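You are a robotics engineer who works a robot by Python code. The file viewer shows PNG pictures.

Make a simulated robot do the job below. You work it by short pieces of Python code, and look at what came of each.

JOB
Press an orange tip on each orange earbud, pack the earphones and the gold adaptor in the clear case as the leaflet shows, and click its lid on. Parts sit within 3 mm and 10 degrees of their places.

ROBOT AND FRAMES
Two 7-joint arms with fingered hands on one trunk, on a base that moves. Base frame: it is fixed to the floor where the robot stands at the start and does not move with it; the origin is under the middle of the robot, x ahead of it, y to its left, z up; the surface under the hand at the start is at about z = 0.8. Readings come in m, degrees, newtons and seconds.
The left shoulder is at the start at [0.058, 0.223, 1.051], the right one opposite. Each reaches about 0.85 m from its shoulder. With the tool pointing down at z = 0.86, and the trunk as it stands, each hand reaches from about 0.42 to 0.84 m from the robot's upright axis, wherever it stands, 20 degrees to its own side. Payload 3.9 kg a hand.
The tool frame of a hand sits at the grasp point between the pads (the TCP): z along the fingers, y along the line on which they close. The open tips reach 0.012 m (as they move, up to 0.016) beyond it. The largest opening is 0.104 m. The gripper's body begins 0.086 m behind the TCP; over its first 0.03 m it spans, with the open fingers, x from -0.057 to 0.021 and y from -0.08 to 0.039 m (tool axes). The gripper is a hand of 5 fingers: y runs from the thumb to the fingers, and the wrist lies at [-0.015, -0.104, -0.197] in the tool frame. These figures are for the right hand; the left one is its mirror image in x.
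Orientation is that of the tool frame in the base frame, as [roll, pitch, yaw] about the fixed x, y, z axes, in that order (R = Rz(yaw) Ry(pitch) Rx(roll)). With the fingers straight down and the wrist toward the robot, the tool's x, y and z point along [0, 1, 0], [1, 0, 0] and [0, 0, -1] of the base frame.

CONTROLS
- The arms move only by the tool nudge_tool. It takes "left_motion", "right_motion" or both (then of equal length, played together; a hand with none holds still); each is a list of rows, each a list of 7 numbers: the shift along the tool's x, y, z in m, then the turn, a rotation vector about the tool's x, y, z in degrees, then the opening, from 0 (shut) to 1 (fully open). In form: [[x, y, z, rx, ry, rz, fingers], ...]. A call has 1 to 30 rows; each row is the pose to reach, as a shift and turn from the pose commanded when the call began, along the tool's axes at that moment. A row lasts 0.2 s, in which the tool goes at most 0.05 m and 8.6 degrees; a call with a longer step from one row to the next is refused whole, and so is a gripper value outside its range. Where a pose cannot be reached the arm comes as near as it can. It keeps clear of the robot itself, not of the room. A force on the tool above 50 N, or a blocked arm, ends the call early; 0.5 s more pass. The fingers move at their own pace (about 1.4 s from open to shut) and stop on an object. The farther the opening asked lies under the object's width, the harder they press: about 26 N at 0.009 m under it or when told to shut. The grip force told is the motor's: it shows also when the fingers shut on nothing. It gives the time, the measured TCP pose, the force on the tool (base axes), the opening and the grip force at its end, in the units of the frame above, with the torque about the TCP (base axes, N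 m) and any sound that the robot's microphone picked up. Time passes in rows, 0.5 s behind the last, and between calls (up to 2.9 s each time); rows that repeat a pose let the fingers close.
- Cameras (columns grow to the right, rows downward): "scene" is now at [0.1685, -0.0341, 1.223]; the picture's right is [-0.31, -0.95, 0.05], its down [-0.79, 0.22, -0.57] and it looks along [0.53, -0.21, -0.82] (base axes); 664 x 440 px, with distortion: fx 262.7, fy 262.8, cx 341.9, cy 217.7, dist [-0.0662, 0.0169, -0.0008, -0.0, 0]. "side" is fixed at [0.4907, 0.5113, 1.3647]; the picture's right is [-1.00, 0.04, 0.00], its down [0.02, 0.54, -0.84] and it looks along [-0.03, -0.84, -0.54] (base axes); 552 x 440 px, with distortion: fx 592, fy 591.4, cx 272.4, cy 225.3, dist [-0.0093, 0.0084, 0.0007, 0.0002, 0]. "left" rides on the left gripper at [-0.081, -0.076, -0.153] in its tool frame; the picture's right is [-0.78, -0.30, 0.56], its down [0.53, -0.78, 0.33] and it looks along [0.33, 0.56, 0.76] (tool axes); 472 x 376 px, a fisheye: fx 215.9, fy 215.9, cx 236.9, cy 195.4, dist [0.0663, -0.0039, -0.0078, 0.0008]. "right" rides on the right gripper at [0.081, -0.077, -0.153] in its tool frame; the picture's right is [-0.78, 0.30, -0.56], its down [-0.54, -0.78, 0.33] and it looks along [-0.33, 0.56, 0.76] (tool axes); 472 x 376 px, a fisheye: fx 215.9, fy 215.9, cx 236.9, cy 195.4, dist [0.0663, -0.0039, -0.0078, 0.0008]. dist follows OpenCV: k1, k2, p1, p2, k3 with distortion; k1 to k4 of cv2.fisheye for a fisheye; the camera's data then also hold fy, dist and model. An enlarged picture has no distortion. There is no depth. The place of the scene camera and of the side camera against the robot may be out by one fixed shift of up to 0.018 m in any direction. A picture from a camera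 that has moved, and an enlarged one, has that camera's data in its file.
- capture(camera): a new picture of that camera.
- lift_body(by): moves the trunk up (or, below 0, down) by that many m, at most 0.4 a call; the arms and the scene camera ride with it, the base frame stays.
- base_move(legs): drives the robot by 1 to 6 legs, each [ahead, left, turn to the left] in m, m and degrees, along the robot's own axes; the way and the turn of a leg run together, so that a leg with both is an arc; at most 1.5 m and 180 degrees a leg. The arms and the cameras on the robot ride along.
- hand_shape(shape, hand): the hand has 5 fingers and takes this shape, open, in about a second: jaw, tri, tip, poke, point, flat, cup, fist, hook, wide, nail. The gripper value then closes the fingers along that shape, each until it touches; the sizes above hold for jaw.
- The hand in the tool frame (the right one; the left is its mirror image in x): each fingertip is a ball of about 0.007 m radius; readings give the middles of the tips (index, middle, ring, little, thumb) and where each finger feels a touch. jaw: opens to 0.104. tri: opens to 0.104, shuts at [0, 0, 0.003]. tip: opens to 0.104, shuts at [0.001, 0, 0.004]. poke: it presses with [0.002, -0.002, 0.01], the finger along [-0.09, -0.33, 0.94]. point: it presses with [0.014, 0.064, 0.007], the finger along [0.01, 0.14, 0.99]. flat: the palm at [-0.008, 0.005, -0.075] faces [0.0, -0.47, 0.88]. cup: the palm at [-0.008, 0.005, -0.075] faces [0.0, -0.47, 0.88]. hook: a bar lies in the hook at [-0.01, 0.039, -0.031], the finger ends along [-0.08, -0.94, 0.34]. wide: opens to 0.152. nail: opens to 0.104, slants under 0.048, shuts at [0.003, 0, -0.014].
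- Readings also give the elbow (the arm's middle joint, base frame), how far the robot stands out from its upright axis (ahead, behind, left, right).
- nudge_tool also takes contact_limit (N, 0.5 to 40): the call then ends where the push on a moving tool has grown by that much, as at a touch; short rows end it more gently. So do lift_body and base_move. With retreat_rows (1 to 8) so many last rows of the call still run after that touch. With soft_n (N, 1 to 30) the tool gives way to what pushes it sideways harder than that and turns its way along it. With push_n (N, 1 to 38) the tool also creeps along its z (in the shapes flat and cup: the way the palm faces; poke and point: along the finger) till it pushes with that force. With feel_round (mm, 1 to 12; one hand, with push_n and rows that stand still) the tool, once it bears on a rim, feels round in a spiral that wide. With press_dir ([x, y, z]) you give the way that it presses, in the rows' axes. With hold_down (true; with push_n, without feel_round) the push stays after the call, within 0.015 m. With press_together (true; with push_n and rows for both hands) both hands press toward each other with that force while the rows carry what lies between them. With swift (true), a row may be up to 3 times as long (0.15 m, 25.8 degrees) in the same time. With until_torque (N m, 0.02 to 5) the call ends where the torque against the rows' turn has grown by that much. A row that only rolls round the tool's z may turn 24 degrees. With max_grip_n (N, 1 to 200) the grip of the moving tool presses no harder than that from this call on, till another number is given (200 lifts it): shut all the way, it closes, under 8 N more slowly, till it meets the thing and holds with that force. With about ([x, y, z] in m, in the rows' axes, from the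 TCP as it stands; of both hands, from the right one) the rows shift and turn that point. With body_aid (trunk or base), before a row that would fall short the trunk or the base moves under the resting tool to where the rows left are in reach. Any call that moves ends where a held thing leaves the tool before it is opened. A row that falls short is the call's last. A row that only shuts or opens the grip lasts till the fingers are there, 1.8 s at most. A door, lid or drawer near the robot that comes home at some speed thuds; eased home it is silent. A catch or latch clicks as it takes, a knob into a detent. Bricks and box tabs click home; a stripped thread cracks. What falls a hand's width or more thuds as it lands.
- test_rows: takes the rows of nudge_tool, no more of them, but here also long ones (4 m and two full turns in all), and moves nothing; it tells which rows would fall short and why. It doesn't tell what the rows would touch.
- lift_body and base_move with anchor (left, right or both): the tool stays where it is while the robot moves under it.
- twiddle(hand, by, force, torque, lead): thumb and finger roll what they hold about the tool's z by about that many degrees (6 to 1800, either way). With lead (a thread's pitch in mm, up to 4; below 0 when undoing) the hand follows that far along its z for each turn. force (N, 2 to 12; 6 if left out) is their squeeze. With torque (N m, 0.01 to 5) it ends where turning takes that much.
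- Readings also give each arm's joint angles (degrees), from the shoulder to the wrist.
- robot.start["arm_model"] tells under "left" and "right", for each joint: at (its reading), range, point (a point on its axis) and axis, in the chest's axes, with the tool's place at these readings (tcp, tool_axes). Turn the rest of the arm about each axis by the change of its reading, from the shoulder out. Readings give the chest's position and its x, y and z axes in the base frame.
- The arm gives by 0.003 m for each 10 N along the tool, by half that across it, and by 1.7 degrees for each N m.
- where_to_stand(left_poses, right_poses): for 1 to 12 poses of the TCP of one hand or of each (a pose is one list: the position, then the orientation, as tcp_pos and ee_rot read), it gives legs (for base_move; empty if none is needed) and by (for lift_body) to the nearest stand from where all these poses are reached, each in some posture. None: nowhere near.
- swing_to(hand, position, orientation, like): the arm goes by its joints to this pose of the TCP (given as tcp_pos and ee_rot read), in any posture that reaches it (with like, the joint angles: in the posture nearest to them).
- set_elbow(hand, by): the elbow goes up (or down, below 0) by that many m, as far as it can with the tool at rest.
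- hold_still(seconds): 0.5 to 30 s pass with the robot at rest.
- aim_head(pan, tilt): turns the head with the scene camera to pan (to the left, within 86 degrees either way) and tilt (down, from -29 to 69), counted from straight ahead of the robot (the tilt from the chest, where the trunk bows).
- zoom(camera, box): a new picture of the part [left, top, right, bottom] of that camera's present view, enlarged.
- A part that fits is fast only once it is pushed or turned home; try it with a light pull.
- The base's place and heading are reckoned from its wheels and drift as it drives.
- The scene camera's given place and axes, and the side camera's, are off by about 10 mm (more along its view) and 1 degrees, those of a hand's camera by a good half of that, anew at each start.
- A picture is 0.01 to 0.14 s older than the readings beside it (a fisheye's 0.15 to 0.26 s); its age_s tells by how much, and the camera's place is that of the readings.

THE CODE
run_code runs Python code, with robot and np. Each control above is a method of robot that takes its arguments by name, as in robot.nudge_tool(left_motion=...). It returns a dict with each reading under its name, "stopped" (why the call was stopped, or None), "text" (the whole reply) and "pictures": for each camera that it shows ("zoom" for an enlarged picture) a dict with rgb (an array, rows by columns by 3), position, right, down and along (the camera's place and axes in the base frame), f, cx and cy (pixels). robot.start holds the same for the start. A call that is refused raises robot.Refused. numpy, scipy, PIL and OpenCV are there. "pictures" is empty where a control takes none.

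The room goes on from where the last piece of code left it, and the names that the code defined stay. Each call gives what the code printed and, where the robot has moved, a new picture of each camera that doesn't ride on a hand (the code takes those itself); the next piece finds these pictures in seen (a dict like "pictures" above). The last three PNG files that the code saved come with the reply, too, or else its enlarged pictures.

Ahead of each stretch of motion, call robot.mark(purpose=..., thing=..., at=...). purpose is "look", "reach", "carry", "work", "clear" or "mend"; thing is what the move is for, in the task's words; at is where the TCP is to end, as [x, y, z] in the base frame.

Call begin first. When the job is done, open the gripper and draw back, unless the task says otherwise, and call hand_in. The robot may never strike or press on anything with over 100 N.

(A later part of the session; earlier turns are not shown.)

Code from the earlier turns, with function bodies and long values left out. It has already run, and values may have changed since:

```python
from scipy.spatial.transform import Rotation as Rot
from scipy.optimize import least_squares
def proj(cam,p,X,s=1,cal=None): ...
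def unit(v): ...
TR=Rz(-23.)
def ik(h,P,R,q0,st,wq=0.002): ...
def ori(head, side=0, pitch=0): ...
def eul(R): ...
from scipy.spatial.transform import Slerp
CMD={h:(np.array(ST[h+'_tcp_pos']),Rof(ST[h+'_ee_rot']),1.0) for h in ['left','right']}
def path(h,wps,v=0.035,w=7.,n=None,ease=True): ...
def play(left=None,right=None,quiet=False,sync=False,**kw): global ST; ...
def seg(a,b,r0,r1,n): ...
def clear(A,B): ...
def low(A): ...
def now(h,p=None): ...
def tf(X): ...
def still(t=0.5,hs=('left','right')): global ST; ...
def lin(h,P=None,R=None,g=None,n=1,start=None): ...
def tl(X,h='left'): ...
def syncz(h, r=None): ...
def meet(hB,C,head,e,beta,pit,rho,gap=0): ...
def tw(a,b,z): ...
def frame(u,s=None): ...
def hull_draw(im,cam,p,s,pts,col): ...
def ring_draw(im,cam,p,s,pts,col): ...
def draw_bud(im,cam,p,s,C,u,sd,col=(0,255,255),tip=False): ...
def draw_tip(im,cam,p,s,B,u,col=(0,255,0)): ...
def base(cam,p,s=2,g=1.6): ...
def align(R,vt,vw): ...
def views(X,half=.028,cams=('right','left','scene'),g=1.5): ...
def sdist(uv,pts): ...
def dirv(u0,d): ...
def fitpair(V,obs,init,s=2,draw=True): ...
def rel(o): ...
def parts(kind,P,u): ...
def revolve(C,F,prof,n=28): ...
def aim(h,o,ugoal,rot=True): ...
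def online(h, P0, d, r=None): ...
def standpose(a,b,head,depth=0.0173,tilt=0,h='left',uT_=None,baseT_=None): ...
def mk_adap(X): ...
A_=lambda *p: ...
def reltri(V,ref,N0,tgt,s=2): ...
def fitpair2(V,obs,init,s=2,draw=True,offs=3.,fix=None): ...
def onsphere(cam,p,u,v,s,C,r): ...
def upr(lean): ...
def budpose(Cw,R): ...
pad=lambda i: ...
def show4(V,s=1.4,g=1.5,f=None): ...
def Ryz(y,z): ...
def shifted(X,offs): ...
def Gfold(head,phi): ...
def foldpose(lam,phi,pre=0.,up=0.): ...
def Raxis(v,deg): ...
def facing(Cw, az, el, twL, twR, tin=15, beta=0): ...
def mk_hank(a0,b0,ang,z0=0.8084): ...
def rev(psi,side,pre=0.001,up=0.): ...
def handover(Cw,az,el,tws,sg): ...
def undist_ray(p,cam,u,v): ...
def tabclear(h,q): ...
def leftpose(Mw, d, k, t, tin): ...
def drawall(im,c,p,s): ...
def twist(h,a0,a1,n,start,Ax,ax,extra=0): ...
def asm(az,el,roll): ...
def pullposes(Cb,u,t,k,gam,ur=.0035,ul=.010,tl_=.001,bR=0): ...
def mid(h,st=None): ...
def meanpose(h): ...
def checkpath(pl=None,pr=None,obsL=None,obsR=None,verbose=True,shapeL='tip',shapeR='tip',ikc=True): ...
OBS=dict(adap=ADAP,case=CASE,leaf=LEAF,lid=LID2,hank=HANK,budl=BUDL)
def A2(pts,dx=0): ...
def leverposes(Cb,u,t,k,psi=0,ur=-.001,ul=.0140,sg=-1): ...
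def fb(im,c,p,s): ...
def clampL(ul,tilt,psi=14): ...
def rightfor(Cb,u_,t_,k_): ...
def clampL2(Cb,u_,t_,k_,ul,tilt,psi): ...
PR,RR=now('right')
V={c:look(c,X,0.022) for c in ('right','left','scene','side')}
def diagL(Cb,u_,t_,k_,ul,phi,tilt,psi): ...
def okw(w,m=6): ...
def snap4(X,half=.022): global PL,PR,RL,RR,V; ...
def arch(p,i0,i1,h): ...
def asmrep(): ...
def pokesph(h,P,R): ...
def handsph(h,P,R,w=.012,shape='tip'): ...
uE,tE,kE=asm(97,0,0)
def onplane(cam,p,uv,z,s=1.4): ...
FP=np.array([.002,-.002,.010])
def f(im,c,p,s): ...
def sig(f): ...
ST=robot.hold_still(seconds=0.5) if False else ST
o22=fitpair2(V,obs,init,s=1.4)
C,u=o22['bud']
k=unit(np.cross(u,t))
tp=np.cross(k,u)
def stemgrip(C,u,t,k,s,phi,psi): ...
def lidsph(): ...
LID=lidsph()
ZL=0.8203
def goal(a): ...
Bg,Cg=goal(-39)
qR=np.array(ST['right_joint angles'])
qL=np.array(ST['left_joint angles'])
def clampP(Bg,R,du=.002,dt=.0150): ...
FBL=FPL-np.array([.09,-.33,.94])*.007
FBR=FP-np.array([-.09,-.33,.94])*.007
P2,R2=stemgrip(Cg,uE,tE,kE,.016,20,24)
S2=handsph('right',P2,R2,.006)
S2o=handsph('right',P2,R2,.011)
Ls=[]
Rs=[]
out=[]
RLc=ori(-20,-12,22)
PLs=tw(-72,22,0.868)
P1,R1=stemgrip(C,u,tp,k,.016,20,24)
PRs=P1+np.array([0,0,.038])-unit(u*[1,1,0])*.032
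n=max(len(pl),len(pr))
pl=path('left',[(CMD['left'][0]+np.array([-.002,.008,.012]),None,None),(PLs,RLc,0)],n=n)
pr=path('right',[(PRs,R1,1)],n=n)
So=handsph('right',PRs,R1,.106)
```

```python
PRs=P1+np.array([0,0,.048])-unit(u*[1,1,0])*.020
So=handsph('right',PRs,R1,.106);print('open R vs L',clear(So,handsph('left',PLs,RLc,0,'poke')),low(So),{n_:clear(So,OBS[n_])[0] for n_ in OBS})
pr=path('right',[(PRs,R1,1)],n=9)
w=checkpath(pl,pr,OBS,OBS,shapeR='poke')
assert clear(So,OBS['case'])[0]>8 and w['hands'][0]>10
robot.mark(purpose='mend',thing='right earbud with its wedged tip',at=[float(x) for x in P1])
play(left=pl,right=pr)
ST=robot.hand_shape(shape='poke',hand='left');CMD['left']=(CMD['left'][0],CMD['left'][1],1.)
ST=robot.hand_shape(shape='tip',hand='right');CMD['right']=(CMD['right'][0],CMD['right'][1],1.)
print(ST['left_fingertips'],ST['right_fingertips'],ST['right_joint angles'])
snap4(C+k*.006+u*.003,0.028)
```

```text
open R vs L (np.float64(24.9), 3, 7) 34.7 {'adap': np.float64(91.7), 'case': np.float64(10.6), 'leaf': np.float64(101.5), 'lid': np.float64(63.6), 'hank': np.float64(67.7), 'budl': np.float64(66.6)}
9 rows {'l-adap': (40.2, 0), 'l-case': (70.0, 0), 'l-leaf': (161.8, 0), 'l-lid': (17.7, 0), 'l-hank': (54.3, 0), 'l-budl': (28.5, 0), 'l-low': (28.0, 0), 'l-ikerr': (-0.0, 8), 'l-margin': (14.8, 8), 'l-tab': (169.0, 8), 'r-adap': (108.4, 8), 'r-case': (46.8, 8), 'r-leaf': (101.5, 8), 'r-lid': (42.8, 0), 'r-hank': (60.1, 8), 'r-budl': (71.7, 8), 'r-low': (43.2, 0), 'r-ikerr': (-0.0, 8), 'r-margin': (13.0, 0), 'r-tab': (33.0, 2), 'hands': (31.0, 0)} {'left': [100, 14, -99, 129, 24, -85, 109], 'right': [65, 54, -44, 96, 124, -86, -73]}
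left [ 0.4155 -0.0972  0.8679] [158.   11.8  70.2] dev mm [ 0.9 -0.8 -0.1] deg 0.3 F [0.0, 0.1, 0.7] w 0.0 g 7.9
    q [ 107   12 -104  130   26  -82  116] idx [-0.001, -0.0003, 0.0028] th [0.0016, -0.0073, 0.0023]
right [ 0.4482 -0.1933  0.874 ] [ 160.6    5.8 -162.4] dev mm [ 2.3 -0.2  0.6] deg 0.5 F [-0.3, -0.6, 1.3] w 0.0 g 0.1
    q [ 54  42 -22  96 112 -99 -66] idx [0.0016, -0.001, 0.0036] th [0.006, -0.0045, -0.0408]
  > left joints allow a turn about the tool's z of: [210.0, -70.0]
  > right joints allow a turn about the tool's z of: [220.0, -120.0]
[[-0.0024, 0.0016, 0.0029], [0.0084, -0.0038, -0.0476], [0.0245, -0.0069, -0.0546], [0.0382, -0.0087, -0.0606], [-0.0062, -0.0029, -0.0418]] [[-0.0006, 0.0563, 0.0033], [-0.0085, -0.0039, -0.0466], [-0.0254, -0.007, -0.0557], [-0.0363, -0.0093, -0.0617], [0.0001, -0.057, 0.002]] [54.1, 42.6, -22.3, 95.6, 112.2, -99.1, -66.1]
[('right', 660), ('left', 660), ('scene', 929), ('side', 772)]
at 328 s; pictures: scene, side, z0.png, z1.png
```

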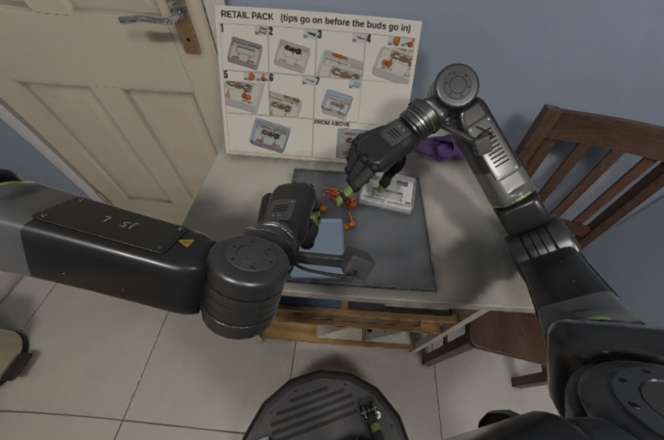

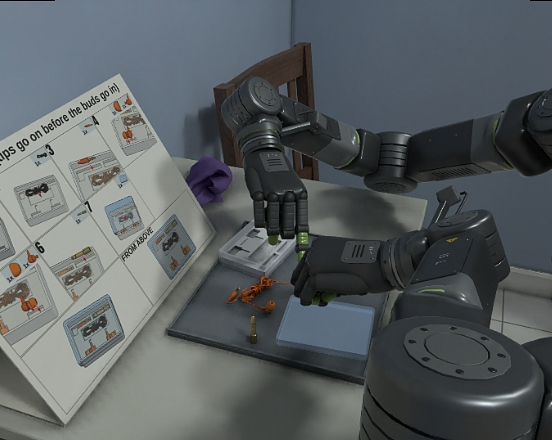

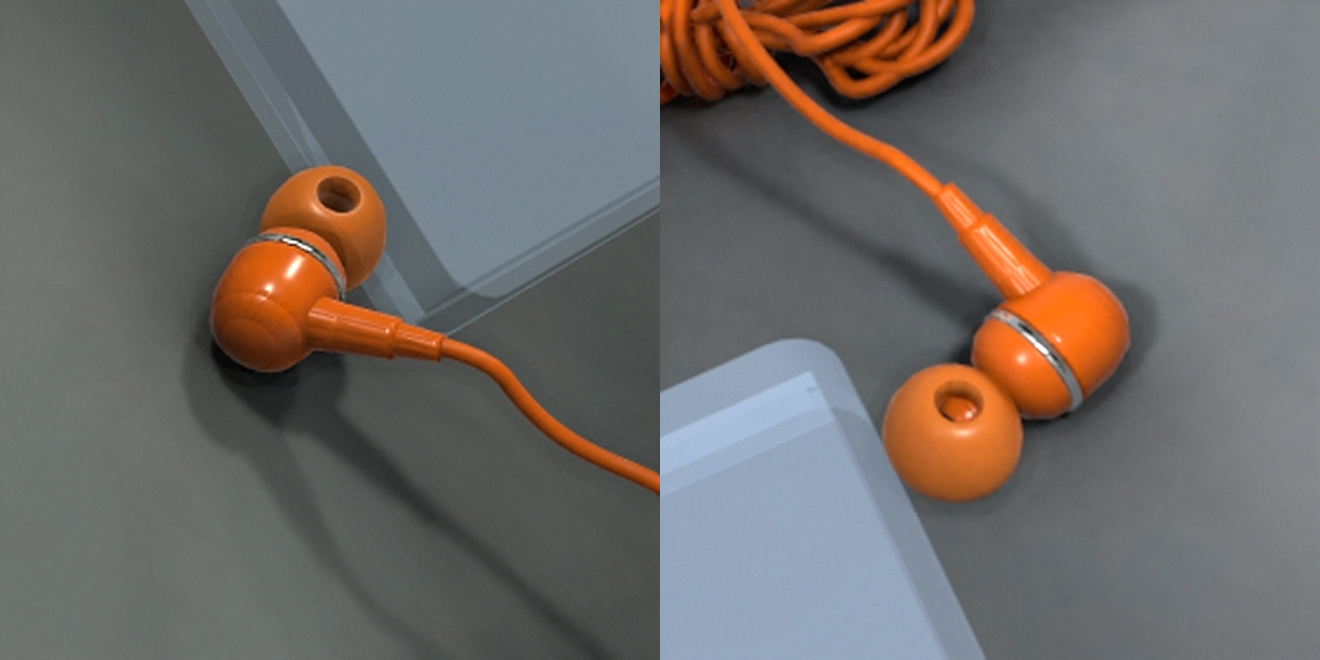

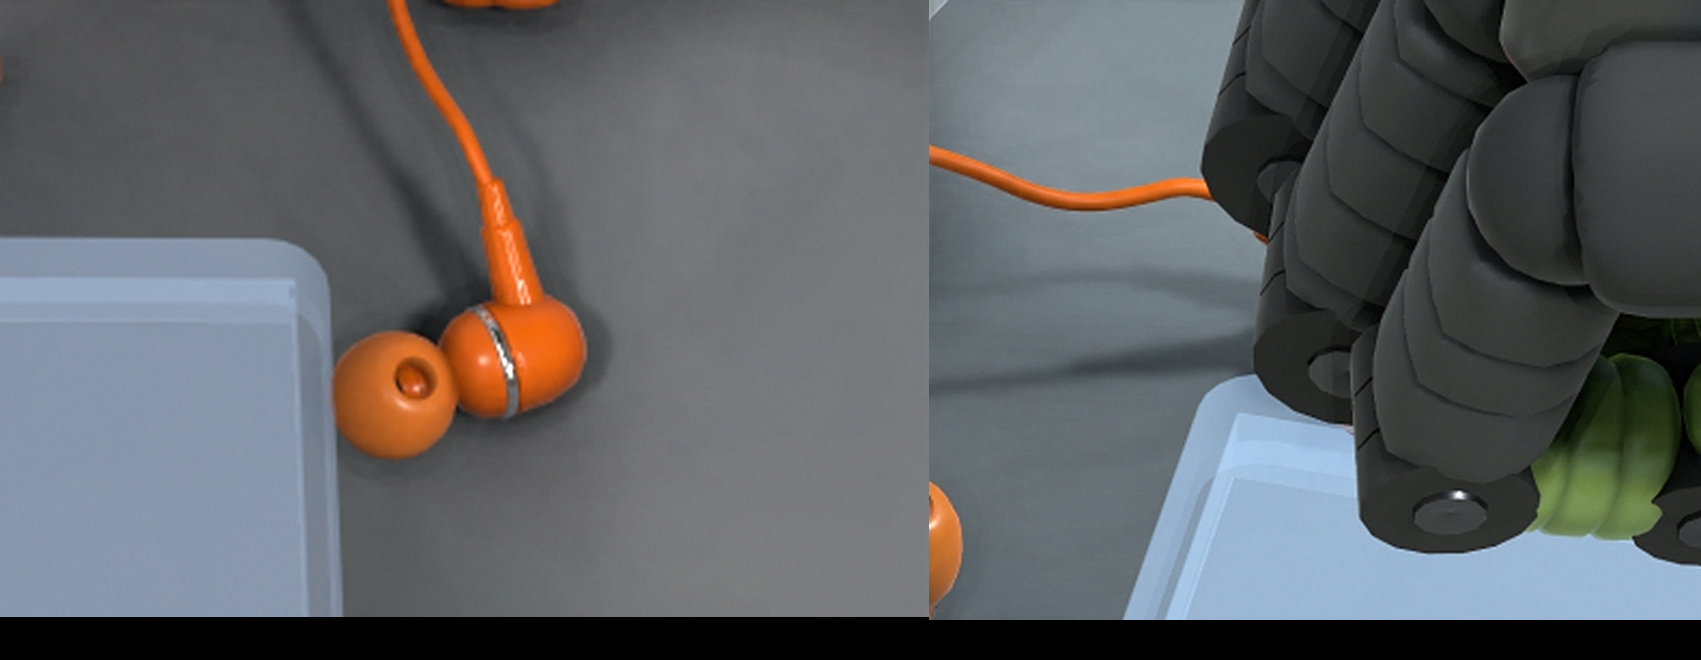

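```python
obs={('tip','right'):{'sil':A2([(261,225),(270,198),(295,175),(330,165),(362,177),(381,203),(387,232),(381,262),(362,285)]),'hole':np.array([339,194.])},
 ('bud','right'):{'body':A2([(212,312),(220,280),(240,250),(265,231),(290,228),(320,240),(342,270),(347,292),(300,360),(265,373),(235,363),(217,340)]),'ring':A2([(248,243),(275,237),(305,247),(330,266),(343,290)])},
 ('tip','left'):{'sil':A2([(883,435),(893,397),(920,371),(950,363),(1022,440),(1010,475),(985,495),(955,502),(920,493),(893,468)],660),'hole':np.array([959-660,401.])},
 ('bud','left'):{'body':A2([(972,352),(982,322),(1060,272),(1090,276),(1115,296),(1130,330),(1120,365),(1085,400),(1060,416),(1035,419)],660),'ring':A2([(993,314),(1020,327),(1048,355),(1070,383),(1077,403)],660)},
 ('tip','scene'):{'sil':A2([(333,395),(342,362),(365,340),(395,331),(425,339),(455,415),(435,447),(397,459),(360,448),(340,425)]),'hole':np.array([415,378.])},
 ('bud','scene'):{'body':A2([(440,340),(455,316),(480,305),(550,297),(575,313),(586,350),(575,385),(545,407),(500,418),(470,411)]),'ring':A2([(480,310),(497,335),(508,370),(513,400)])}}
o23=fitpair2(V,obs,o22,s=1.4)
for k_ in o23: print(k_,np.round(tf(o23[k_][0]),1),np.round(TR.T@o23[k_][1],3))
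def tri(d,s=1.4,V_=None):
    V_=V_ or V;X0=onplane(list(d)[0],V_[list(d)[0]],list(d.values())[0],0.82,s)
    f=lambda X:np.concatenate([(proj(c,V_[c],X,s)[0]-np.array(uv))/(V_[c]['f']*s/np.linalg.norm(X-V_[c]['position']))*1e3 for c,uv in d.items()])
    r=least_squares(f,X0,x_scale=1e-3);return r.x,np.round(r.fun,1)
Xe,e_=tri({'right':(441,348),'left':(944-660,189),'scene':(491,183)});print('end',np.round(tf(Xe),1),e_)
Xs,e_=tri({'right':(395,338),'left':(977-660,226),'scene':(498,226)});print('step',np.round(tf(Xs),1),e_)
Xh,e_=tri({'right':(339,194),'left':(959-660,401),'scene':(415,378)});print('hole',np.round(tf(Xh),1),e_)
B,t=o23['tip'];C,u=o23['bud'];k=unit(np.cross(u,t));tp=np.cross(k,u)
print('model end',np.round(tf(C-u*.002+k*.018),1),'hole',np.round(tf(B+t*.0087),1),'kink',np.degrees(np.arccos(u@t)),np.round(np.c_[u,tp,k].T@(B-C)*1e3,2))
```

```text
rms 0.97 offsets [[1.0, -1.3], [0.2, -0.7], [1.0, -0.5], [0.0, -0.0]] scale % [ 2.  -2.2]
tip [-35.  -31.2  -2.5] [-0.322 -0.267  0.908]
bud [-30.4 -42.8   0.4] [-0.456  0.89  -0.018]
end [-19.4 -39.4  14. ] [-0.5 -0.1 -0.2 -0.4 -0.3 -0. ]
step [-22.3 -40.7  11. ] [-0.4 -0.  -0.3 -0.3 -0.1  0.1]
hole [-38.1 -34.    7. ] [-0.4 -0.1 -0.1 -0.3 -0.2  0. ]
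model end [-14.9 -37.    7.9] hole [-37.8 -33.6   5.4] kink 96.20238241233764 [12.47 -2.96 -0.07]
at 328 s; pictures: none, as the robot has not moved
```

```python
tri3=tri
def tri(rs):
    A=sum(np.eye(3)-np.outer(d,d) for o,d in rs);b=sum((np.eye(3)-np.outer(d,d))@o for o,d in rs);X=np.linalg.solve(A,b)
    return X,[np.linalg.norm(np.cross(X-o,d))*1e3 for o,d in rs]
dz=Xh-(B+t*.0087);print(dz*1e3)
C3=C+dz*.6;B3=B+dz*.6
sd=unit(Xe-dz*.4-(C3-u*.002));sd=unit(sd-u*(sd@u));print('stem',np.round(TR.T@sd,3),'angle from k toward t',np.degrees(np.arctan2(sd@tp,sd@k)))
SA=np.degrees(np.arctan2(sd@tp,sd@k))
def stemgrip2(C,u,t,k,s,phi,psi):
    sd=k*np.cos(np.radians(SA))+t*np.sin(np.radians(SA));n=np.cross(sd,u)
    return stemgrip(C,u,n,sd,s,phi,psi)
# placement: tip axis vertical; bud axis then rises 6 deg toward its back
Fp=np.c_[u,tp,k]
def place(a,inside=.0042):
    E=tw(a,-26.6+(a+41)*0.123,ZL);Bg=E+uE*inside
    ut=unit(u-t*(u@t));Q=np.c_[uE,tE,kE]@np.c_[ut,t,np.cross(ut,t)].T
    return Bg,Q
Bg,Q=place(-39);Cg=Bg+Q@(C-B);print(np.round(tf(Cg),1))
PLc=Bg+uE*.0005+tE*.0154-RLc@FBL;SL=handsph('left',PLc,RLc,0,'poke')
qR=np.array(ST['right_joint angles'])
for phi in (0,10,20,30):
  for psi in (35,48,60):
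    P1,R1=stemgrip2(C3,u,tp,k,.0155,phi,psi);P2,R2=Bg+Q@(P1-B3),Q@R1
    S1=handsph('right',P1,R1,.006);S1o=handsph('right',P1,R1,.013);S2=handsph('right',P2,R2,.006);S2o=handsph('right',P2,R2,.010)
    q1,e1,_,m1=ik('right',P1,R1,qR,ST);q2,e2,_,m2=ik('right',P2,R2,q1,ST)
    print(phi,psi,'pick',np.round(eul(R1)),'low',low(S1o),'lid',clear(S1,LID)[0],clear(S1o,LID)[0],'case',clear(S1o,OBS['case'])[0],'ik',round(e1,1),round(m1),'| place lid',clear(S2,LID)[0],'case',clear(S2,OBS['case'])[0],'ik',round(e2,1),round(m2),tabclear('right',q2),np.round(TR.T@R2[:,2],2),'L',clear(S2,SL),clear(S2o,SL)[0])
```

```text
[-0.4882 -0.3065  1.601 ]
stem [0.619 0.332 0.711] angle from k toward t 21.12360109367623
[-38.  -34.2  10.6]
0 35 pick [-179.   10. -176.] low 10.8 lid 3.2 0.8 case 33.6 ik 0.0 28 | place lid 2.4 case 34.0 ik 0.0 37 115 [-0.23 -0.13 -0.97] L (np.float64(-8.8), 8, 28) -8.7
0 48 pick [-179.   -3. -176.] low 10.7 lid 3.1 0.7 case 31.8 ik 0.0 31 | place lid 2.3 case 25.7 ik 0.0 33 116 [-0.44 -0.15 -0.89] L (np.float64(-0.2), 8, 28) -0.1
0 60 pick [-179.  -15. -176.] low 10.6 lid 3.0 0.6 case 29.0 ik 0.0 28 | place lid 2.2 case 20.5 ik 0.0 28 114 [-0.61 -0.16 -0.77] L (np.float64(2.4), 0, 0) 2.2
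10 35 pick [ 174.   11. -170.] low 9.9 lid 4.1 2.4 case 30.7 ik 0.0 33 | place lid 3.7 case 33.3 ik 0.0 38 89 [-0.25  0.01 -0.97] L (np.float64(-9.2), 8, 28) -10.0
10 48 pick [ 174.   -2. -168.] low 9.7 lid 4.0 2.3 case 28.1 ik 0.0 30 | place lid 3.6 case 26.7 ik 0.0 33 94 [-0.45 -0.04 -0.89] L (np.float64(-2.2), 8, 28) -2.6
10 60 pick [ 174.  -14. -167.] low 9.6 lid 4.0 2.2 case 25.0 ik 0.0 27 | place lid 3.5 case 23.3 ik 0.0 27 94 [-0.63 -0.07 -0.78] L (np.float64(1.2), 0, 0) 0.6
20 35 pick [ 167.   12. -164.] low 8.2 lid 5.4 4.3 case 26.9 ik 0.0 35 | place lid 5.2 case 32.4 ik 0.0 38 65 [-0.28  0.15 -0.95] L (np.float64(-7.6), 10, 8) -7.8
20 48 pick [ 167.   -1. -161.] low 8.1 lid 5.3 4.2 case 23.8 ik 0.0 28 | place lid 5.1 case 27.6 ik 0.0 32 73 [-0.48  0.08 -0.87] L (np.float64(-0.4), 8, 28) -1.1
20 60 pick [ 167.  -13. -158.] low 8.0 lid 5.2 4.1 case 20.8 ik 0.0 23 | place lid 5.0 case 21.5 ik 0.0 25 76 [-0.64  0.01 -0.76] L (np.float64(0.1), 0, 0) -0.6
30 35 pick [ 160.   13. -158.] low 6.7 lid 6.9 6.3 case 21.9 ik 0.0 31 | place lid 6.7 case 30.2 ik 0.0 37 40 [-0.32  0.28 -0.91] L (np.float64(-5.9), 8, 7) -6.5
30 48 pick [ 160.    1. -154.] low 6.6 lid 6.8 6.2 case 19.2 ik 0.0 25 | place lid 6.6 case 23.2 ik 0.0 29 52 [-0.51  0.18 -0.84] L (np.float64(-0.5), 0, 0) -1.5
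30 60 pick [ 160.  -10. -150.] low 6.5 lid 6.7 6.1 case 16.6 ik 0.0 19 | place lid 6.5 case 15.8 ik 0.0 21 61 [-0.67  0.09 -0.74] L (np.float64(-0.6), 0, 0) -1.6
at 328 s; pictures: none, as the robot has not moved
```

```python
RLc=ori(-20,-12,28)
PLc=Bg+uE*.0005+tE*.0154-RLc@FBL;SL=handsph('left',PLc,RLc,0,'poke')
P1,R1=stemgrip2(C3,u,tp,k,.016,5,55);P2,R2=Bg+Q@(P1-B3),Q@R1
print(clear(handsph('right',P2,R2,.006),SL),clear(handsph('right',P2,R2,.010),SL))
P0=P1-R1[:,2]*.008
pr=path('right',[(P0-R1[:,2]*.018,R1,.3),(P0,R1,.11)],v=.03)
checkpath(None,pr,OBS,OBS,shapeL='poke')
play(right=pr+[pr[-1]]*2)
snap4(C3-u*.002+sd*.013,0.022);show4(V,f=fb)
```

```text
(np.float64(2.2), 0, 0) (np.float64(1.8), 0, 0)
7 rows {'r-adap': (60.2, 6), 'r-case': (14.4, 0), 'r-leaf': (105.6, 0), 'r-lid': (9.7, 6), 'r-hank': (36.7, 6), 'r-budl': (29.2, 6), 'r-low': (18.7, 6), 'r-ikerr': (-0.0, 6), 'r-margin': (28.1, 0), 'r-tab': (80.0, 0), 'hands': (23.5, 0)} {'left': [107, 12, -104, 130, 26, -82, 116], 'right': [84, 52, -72, 97, 118, -80, -53]}
right [ 0.4413 -0.1731  0.8384] [ 177.4   -9.3 -171.6] dev mm [0.1 0.1 0.1] deg 0.4 F [-0.4, 0.3, -0.8] w 0.0154 g 1.8
    q [  62   41  -37   97  101 -100  -46] idx [0.0009, 0.0114, 0.0025] th [-0.0002, -0.0114, 0.0024]
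  > left_mean force: [0.25, -0.1, -0.23]
  > right_mean force: [-0.17, 0.44, 0.26]
  > right joints allow a turn about the tool's z of: [230.0, -130.0]
[('right', 660), ('left', 660), ('scene', 929), ('side', 772)]
[('right', 660), ('left', 660), ('scene', 929), ('side', 772)]
at 330 s; pictures: scene, side, z0.png, z1.png
```

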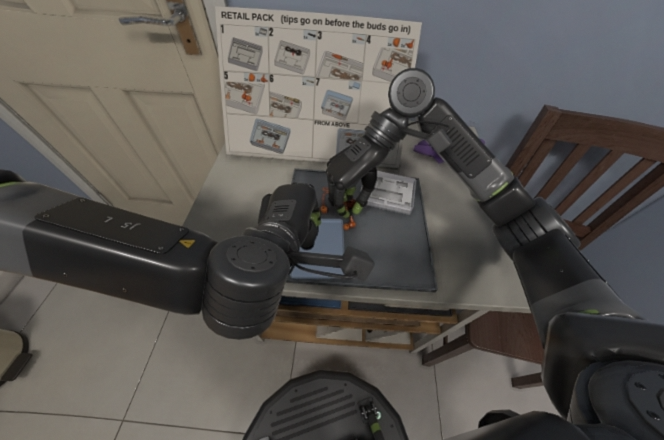

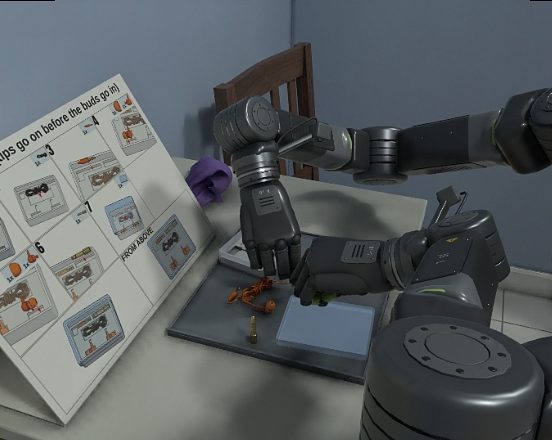

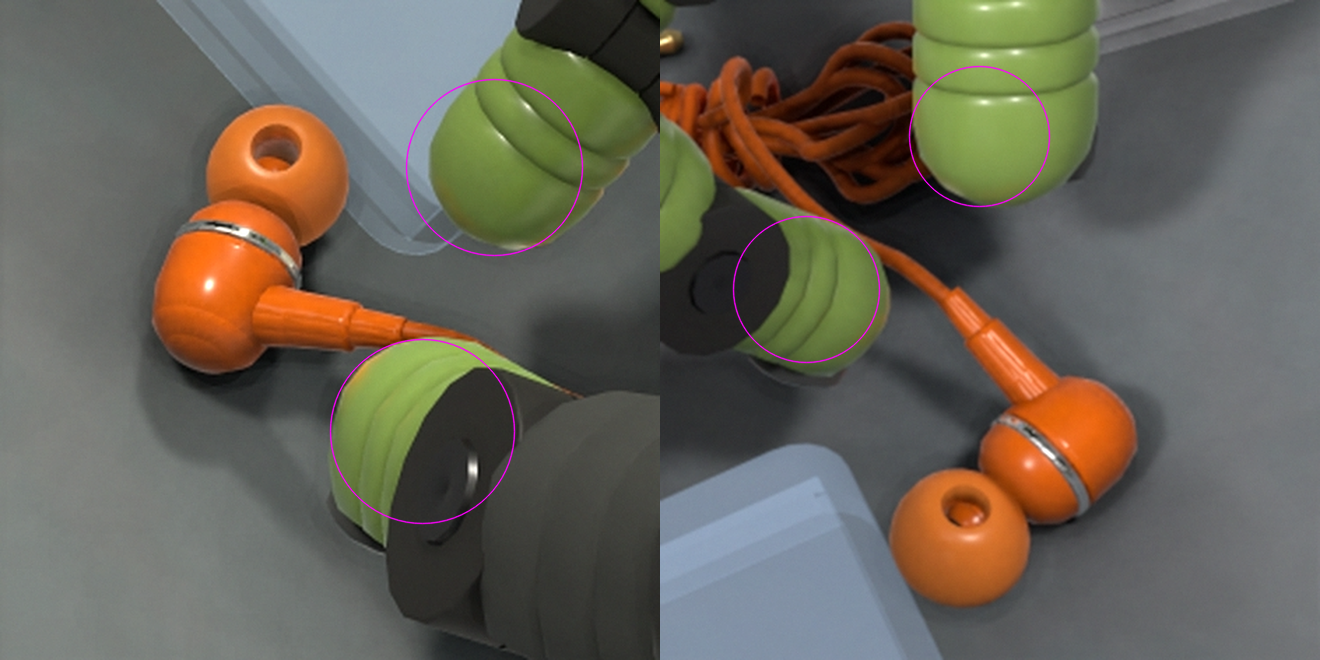

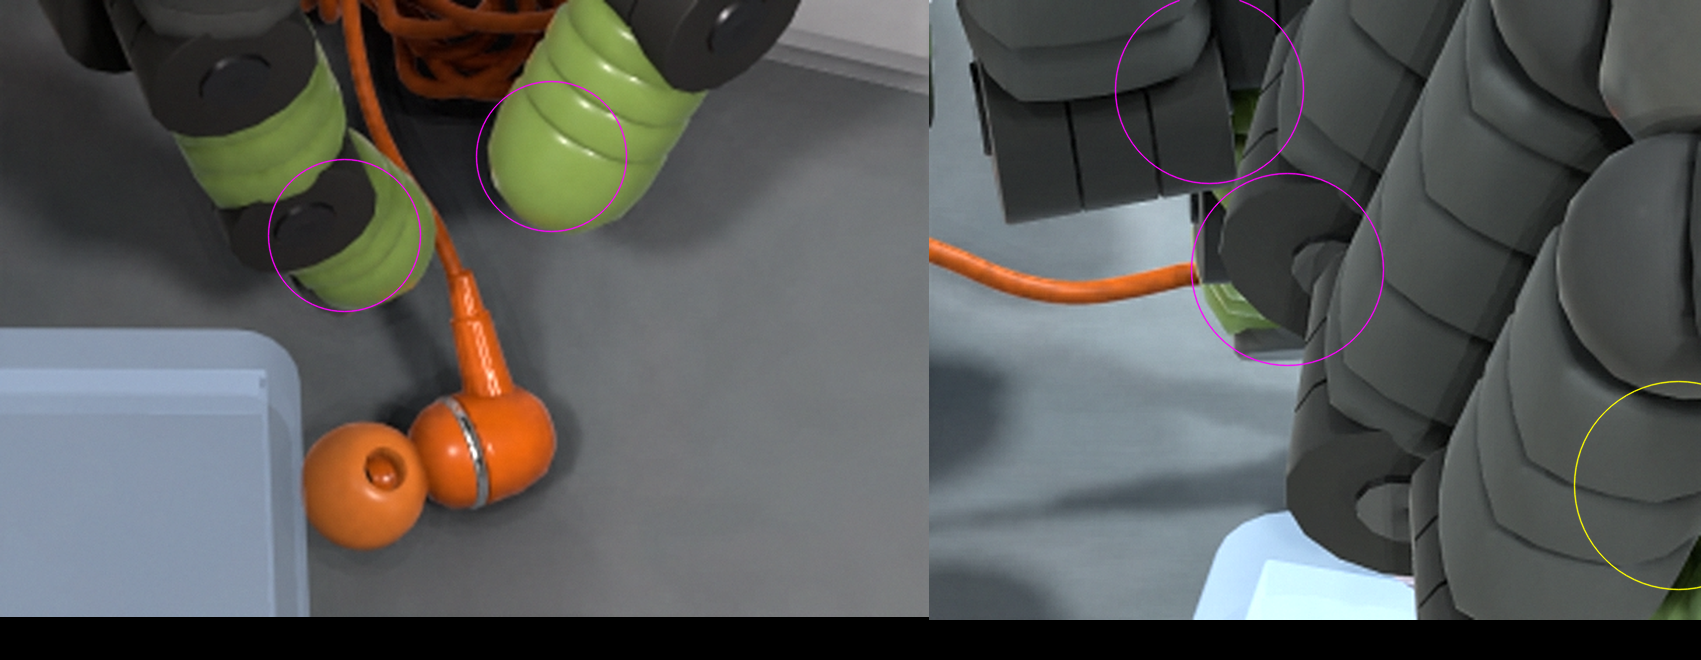

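```python
Xe,e_=tri3({'right':(403,329),'left':(953-660,293),'scene':(462,274)});print('end',np.round(tf(Xe),1),e_)
Xs,e_=tri3({'right':(354,325),'left':(985-660,332),'scene':(471,317)});print('step',np.round(tf(Xs),1),e_)
M=mid('right');print('mid',np.round(tf(M),1),'to step (tool)',np.round(RR.T@(Xs-M)*1e3,1),'to end',np.round(RR.T@(Xe-M)*1e3,1))
print(np.round(RR.T@(P1-CMD['right'][0])*1e3,1))
```

```text
end [-18.9 -39.1  14.1] [-1.7  0.2 -0.8 -0.5 -0.6 -0.4]
step [-21.5 -40.4  10.6] [-1.7  0.2 -0.9 -0.6 -0.6 -0.3]
mid [-17.5 -37.6  23.8] to step (tool) [ 2.7 -1.  13.7] to end [ 0.4 -1.   9.9]
[ 0.1 -0.   8. ]
at 330 s; pictures: none, as the robot has not moved
```

```python
Pg=CMD['right'][0]+CMD['right'][1]@np.array([.0015,-.0003,.011])
print(clear(handsph('right',Pg,R1,.009),LID))
play(right=lin('right',Pg,n=3)+[(Pg,R1,.11)]+[(Pg,R1,0)]*4,max_grip_n=6)
snap4(C3-u*.002+sd*.010,0.024);show4(V,f=fb)
```

```text
(np.float64(1.3), 0, 56)
right [ 0.4385 -0.173   0.8292] [ 177.4   -9.3 -171.6] dev mm [0.6 0.4 1.5] deg 0.4 F [0.3, 0.0, 1.0] w 0.0003 g 2.9
    q [ 60  41 -37  98 100 -99 -46] idx [0.0025, 0.0064, 0.005] th [0.0001, -0.0077, 0.0032]
  > left_mean force: [0.08, 0.02, -0.02]
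  > right_mean force: [0.26, 0.08, 0.54]
  > right_touch: [[-0.0003, 0.0016, 0.0056], -, -, -, [-0.0008, -0.0015, 0.0051]]
  > right joints allow a turn about the tool's z of: [230.0, -130.0]
[('right', 660), ('left', 660), ('scene', 929), ('side', 772)]
[('right', 660), ('left', 660), ('scene', 929), ('side', 772)]
at 332 s; pictures: scene, side, z0.png, z1.png
```

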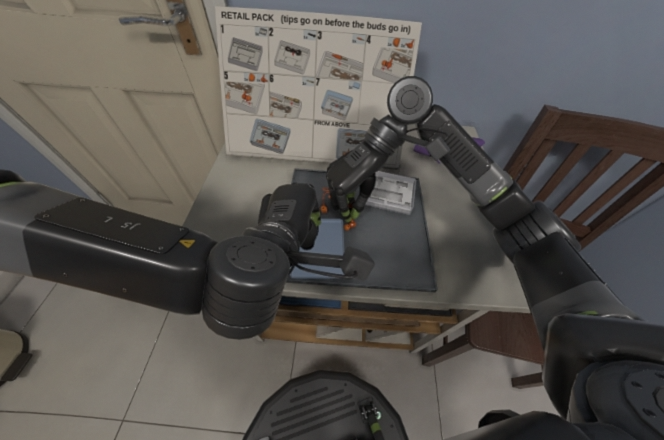

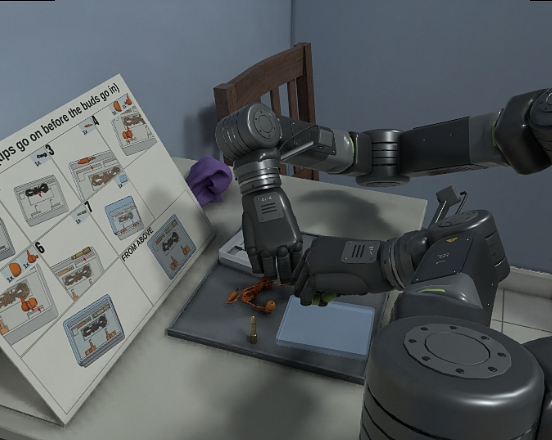

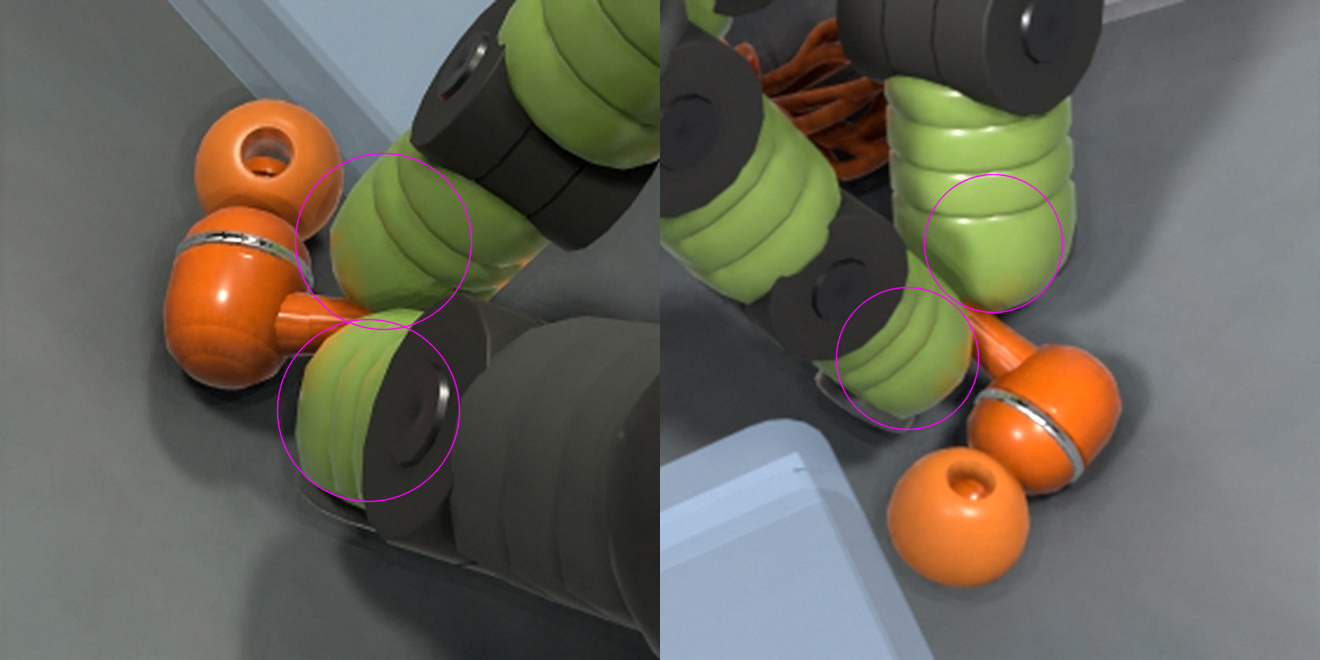

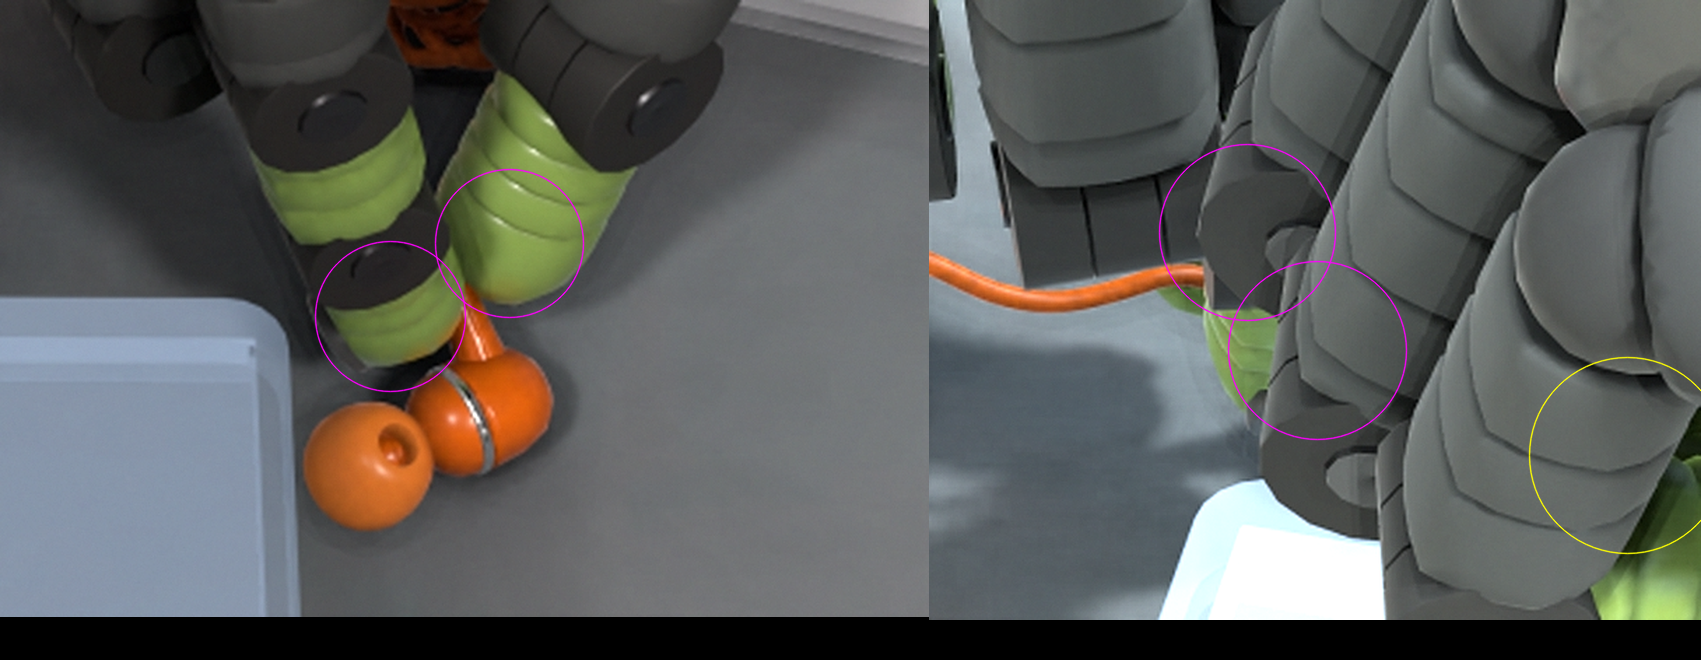

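```python
def mkobs(d):
    o={}
    for (k_,c),fs in d.items():
        dx={'left':660,'side':929}.get(c,0)
        o[(k_,c)]={f:(np.array(p,float)-[dx,0]) for f,p in fs.items()}
    return o
def setpair(o):
    global B,t,C,u,k,tp
    B,t=o['tip'];C,u=o['bud'];k=unit(np.cross(u,t));tp=np.cross(k,u)
    print('B',np.round(tf(B),1),'t',np.round(TR.T@t,3),'C',np.round(tf(C),1),'u',np.round(TR.T@u,3),'kink %.1f'%np.degrees(np.arccos(u@t)),'B in (u,tp,k)',np.round(np.c_[u,tp,k].T@(B-C)*1e3,2))
obs=mkobs({('tip','right'):{'sil':[(195,175),(203,138),(228,111),(265,99),(303,108),(331,135),(343,172),(335,210),(312,234)],'hole':(267,151)},
('bud','right'):{'body':[(164,320),(170,275),(185,230),(210,210),(240,205),(275,214),(298,236),(275,370),(235,388),(195,380),(172,355)],'ring':[(180,245),(215,238),(250,241),(285,254),(308,274)]},
('tip','left'):{'sil':[(888,520),(898,482),(922,457),(952,446),(1028,520),(1018,555),(992,579),(958,586),(922,575),(897,550)],'hole':(970,480)},
('bud','left'):{'body':[(967,430),(976,398),(1040,347),(1070,343),(1100,360),(1122,400),(1113,435),(1085,475),(1060,490),(1040,494)],'ring':[(983,395),(1015,401),(1045,422),(1070,452),(1077,478)]},
('tip','scene'):{'sil':[(304,467),(313,433),(337,410),(368,402),(400,409),(433,470),(422,502),(398,523),(367,530),(335,520),(312,497)],'hole':(398,447)},
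('bud','scene'):{'body':[(409,410),(420,385),(505,346),(535,362),(552,398),(543,432),(515,460),(475,476),(445,470)],'ring':[(445,372),(465,392),(481,425),(487,465)]}})
o24=fitpair2(V,obs,{'tip':(B3,t),'bud':(C3,u)},s=1.4);setpair(o24)
Bg,Q=place(-39);print('rot',np.degrees(Rot.from_matrix(Q).magnitude()))
Pn,Rn=CMD['right'][:2]
P2,R2=Bg+Q@(Pn-B),Q@Rn
print(clear(handsph('right',P2,R2,.002),SL),clear(handsph('right',P2,R2,.002),LID),np.round(TR.T@R2[:,2],2))
pr=path('right',[(Pn+np.array([0,0,.010])-uE*.002,None,None),(P2+np.array([0,0,.004]),R2,0)],v=.02,w=5)
checkpath(None,pr,OBS,OBS,shapeL='poke')
for P_,R_,_ in pr: print(np.round(tf(P_+R_@Rn.T@(B-Pn)),1),end=' ')
```

```text
rms 1.23 offsets [[0.0, -0.2], [0.9, -0.2], [1.3, 0.1], [-0.0, 0.0]] scale % [ 2.  -1.8]
B [-36.3 -32.1  -1.5] t [-0.253 -0.359  0.898] C [-29.8 -43.2   1.4] u [-0.573  0.819 -0.022] kink 99.7 B in (u,tp,k) [12.86 -2.79 -0.13]
rot 39.80431838416302
(np.float64(1.4), 1, 0) (np.float64(2.6), 0, 56) [-0.55 -0.13 -0.83]
10 rows {'r-adap': (63.0, 9), 'r-case': (18.2, 9), 'r-leaf': (86.8, 9), 'r-lid': (6.7, 9), 'r-hank': (10.7, 9), 'r-budl': (19.2, 9), 'r-low': (16.8, 9), 'r-ikerr': (-0.0, 9), 'r-margin': (30.3, 0), 'r-tab': (109.0, 0), 'hands': (33.7, 0)} {'left': [107, 12, -104, 129, 26, -82, 116], 'right': [82, 50, -71, 91, 118, -81, -17]}
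[-36.1 -33.9   8.6] [-36.3 -33.6   8.9] [-36.5 -33.1   9.3] [-36.7 -32.4   9.6] [-37.  -31.5   9.9] [-37.3 -30.3  10.1] [-37.7 -28.7  10.2] [-38.2 -26.8  10.3] [-38.8 -24.6  10.3] [-39.5 -22.2  10.3]
at 332 s; pictures: none, as the robot has not moved
```

```python
pr=path('right',[(Pn+np.array([0,0,.006])-uE*.0015,Rn,None),(Pn+np.array([0,0,.011])-uE*.001,Slerp([0,1],Rot.from_matrix([Rn,R2]))(.25).as_matrix(),None),(P2+np.array([0,0,.0035]),R2,0)],v=.008,w=6)
print(len(pr))
for P_,R_,_ in pr: print(np.round(tf(P_+R_@Rn.T@(B-Pn)),1),end=' ')
play(right=pr+[pr[-1]]*2)
snap4(Bg+tE*.006-uE*.005,0.022)
```

```text
9
[-36.1 -33.5   4.3] [-36.2 -33.    8.1] [-36.4 -32.1  10.3] [-36.6 -31.1  10.7] [-37.  -29.7  11. ] [-37.6 -28.   11.1] [-38.2 -26.1  10.9] [-38.8 -24.2  10.5] [-39.5 -22.2   9.8] right [ 0.4375 -0.1666  0.8374] [-170.4  -33.   153.6] dev mm [0.7 0.3 1.2] deg 0.4 F [-0.1, -0.2, -0.3] w 0.0003 g 3.0
    q [ 62  40 -39  92 102 -98 -11] idx [0.0025, 0.0064, 0.005] th [0.0001, -0.0077, 0.0032]
  > left_mean force: [0.08, -0.06, -0.06]
  > right_mean force: [0.19, -0.24, 0.3]
  > right_touch: [[-0.0007, 0.0017, 0.0051], -, -, -, [-0.0011, -0.0017, 0.0058]]
  > right joints allow a turn about the tool's z of: [190.0, -70.0]
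[('right', 660), ('left', 660), ('scene', 929), ('side', 772)]
at 335 s; pictures: scene, side, z0.png, z1.png
```

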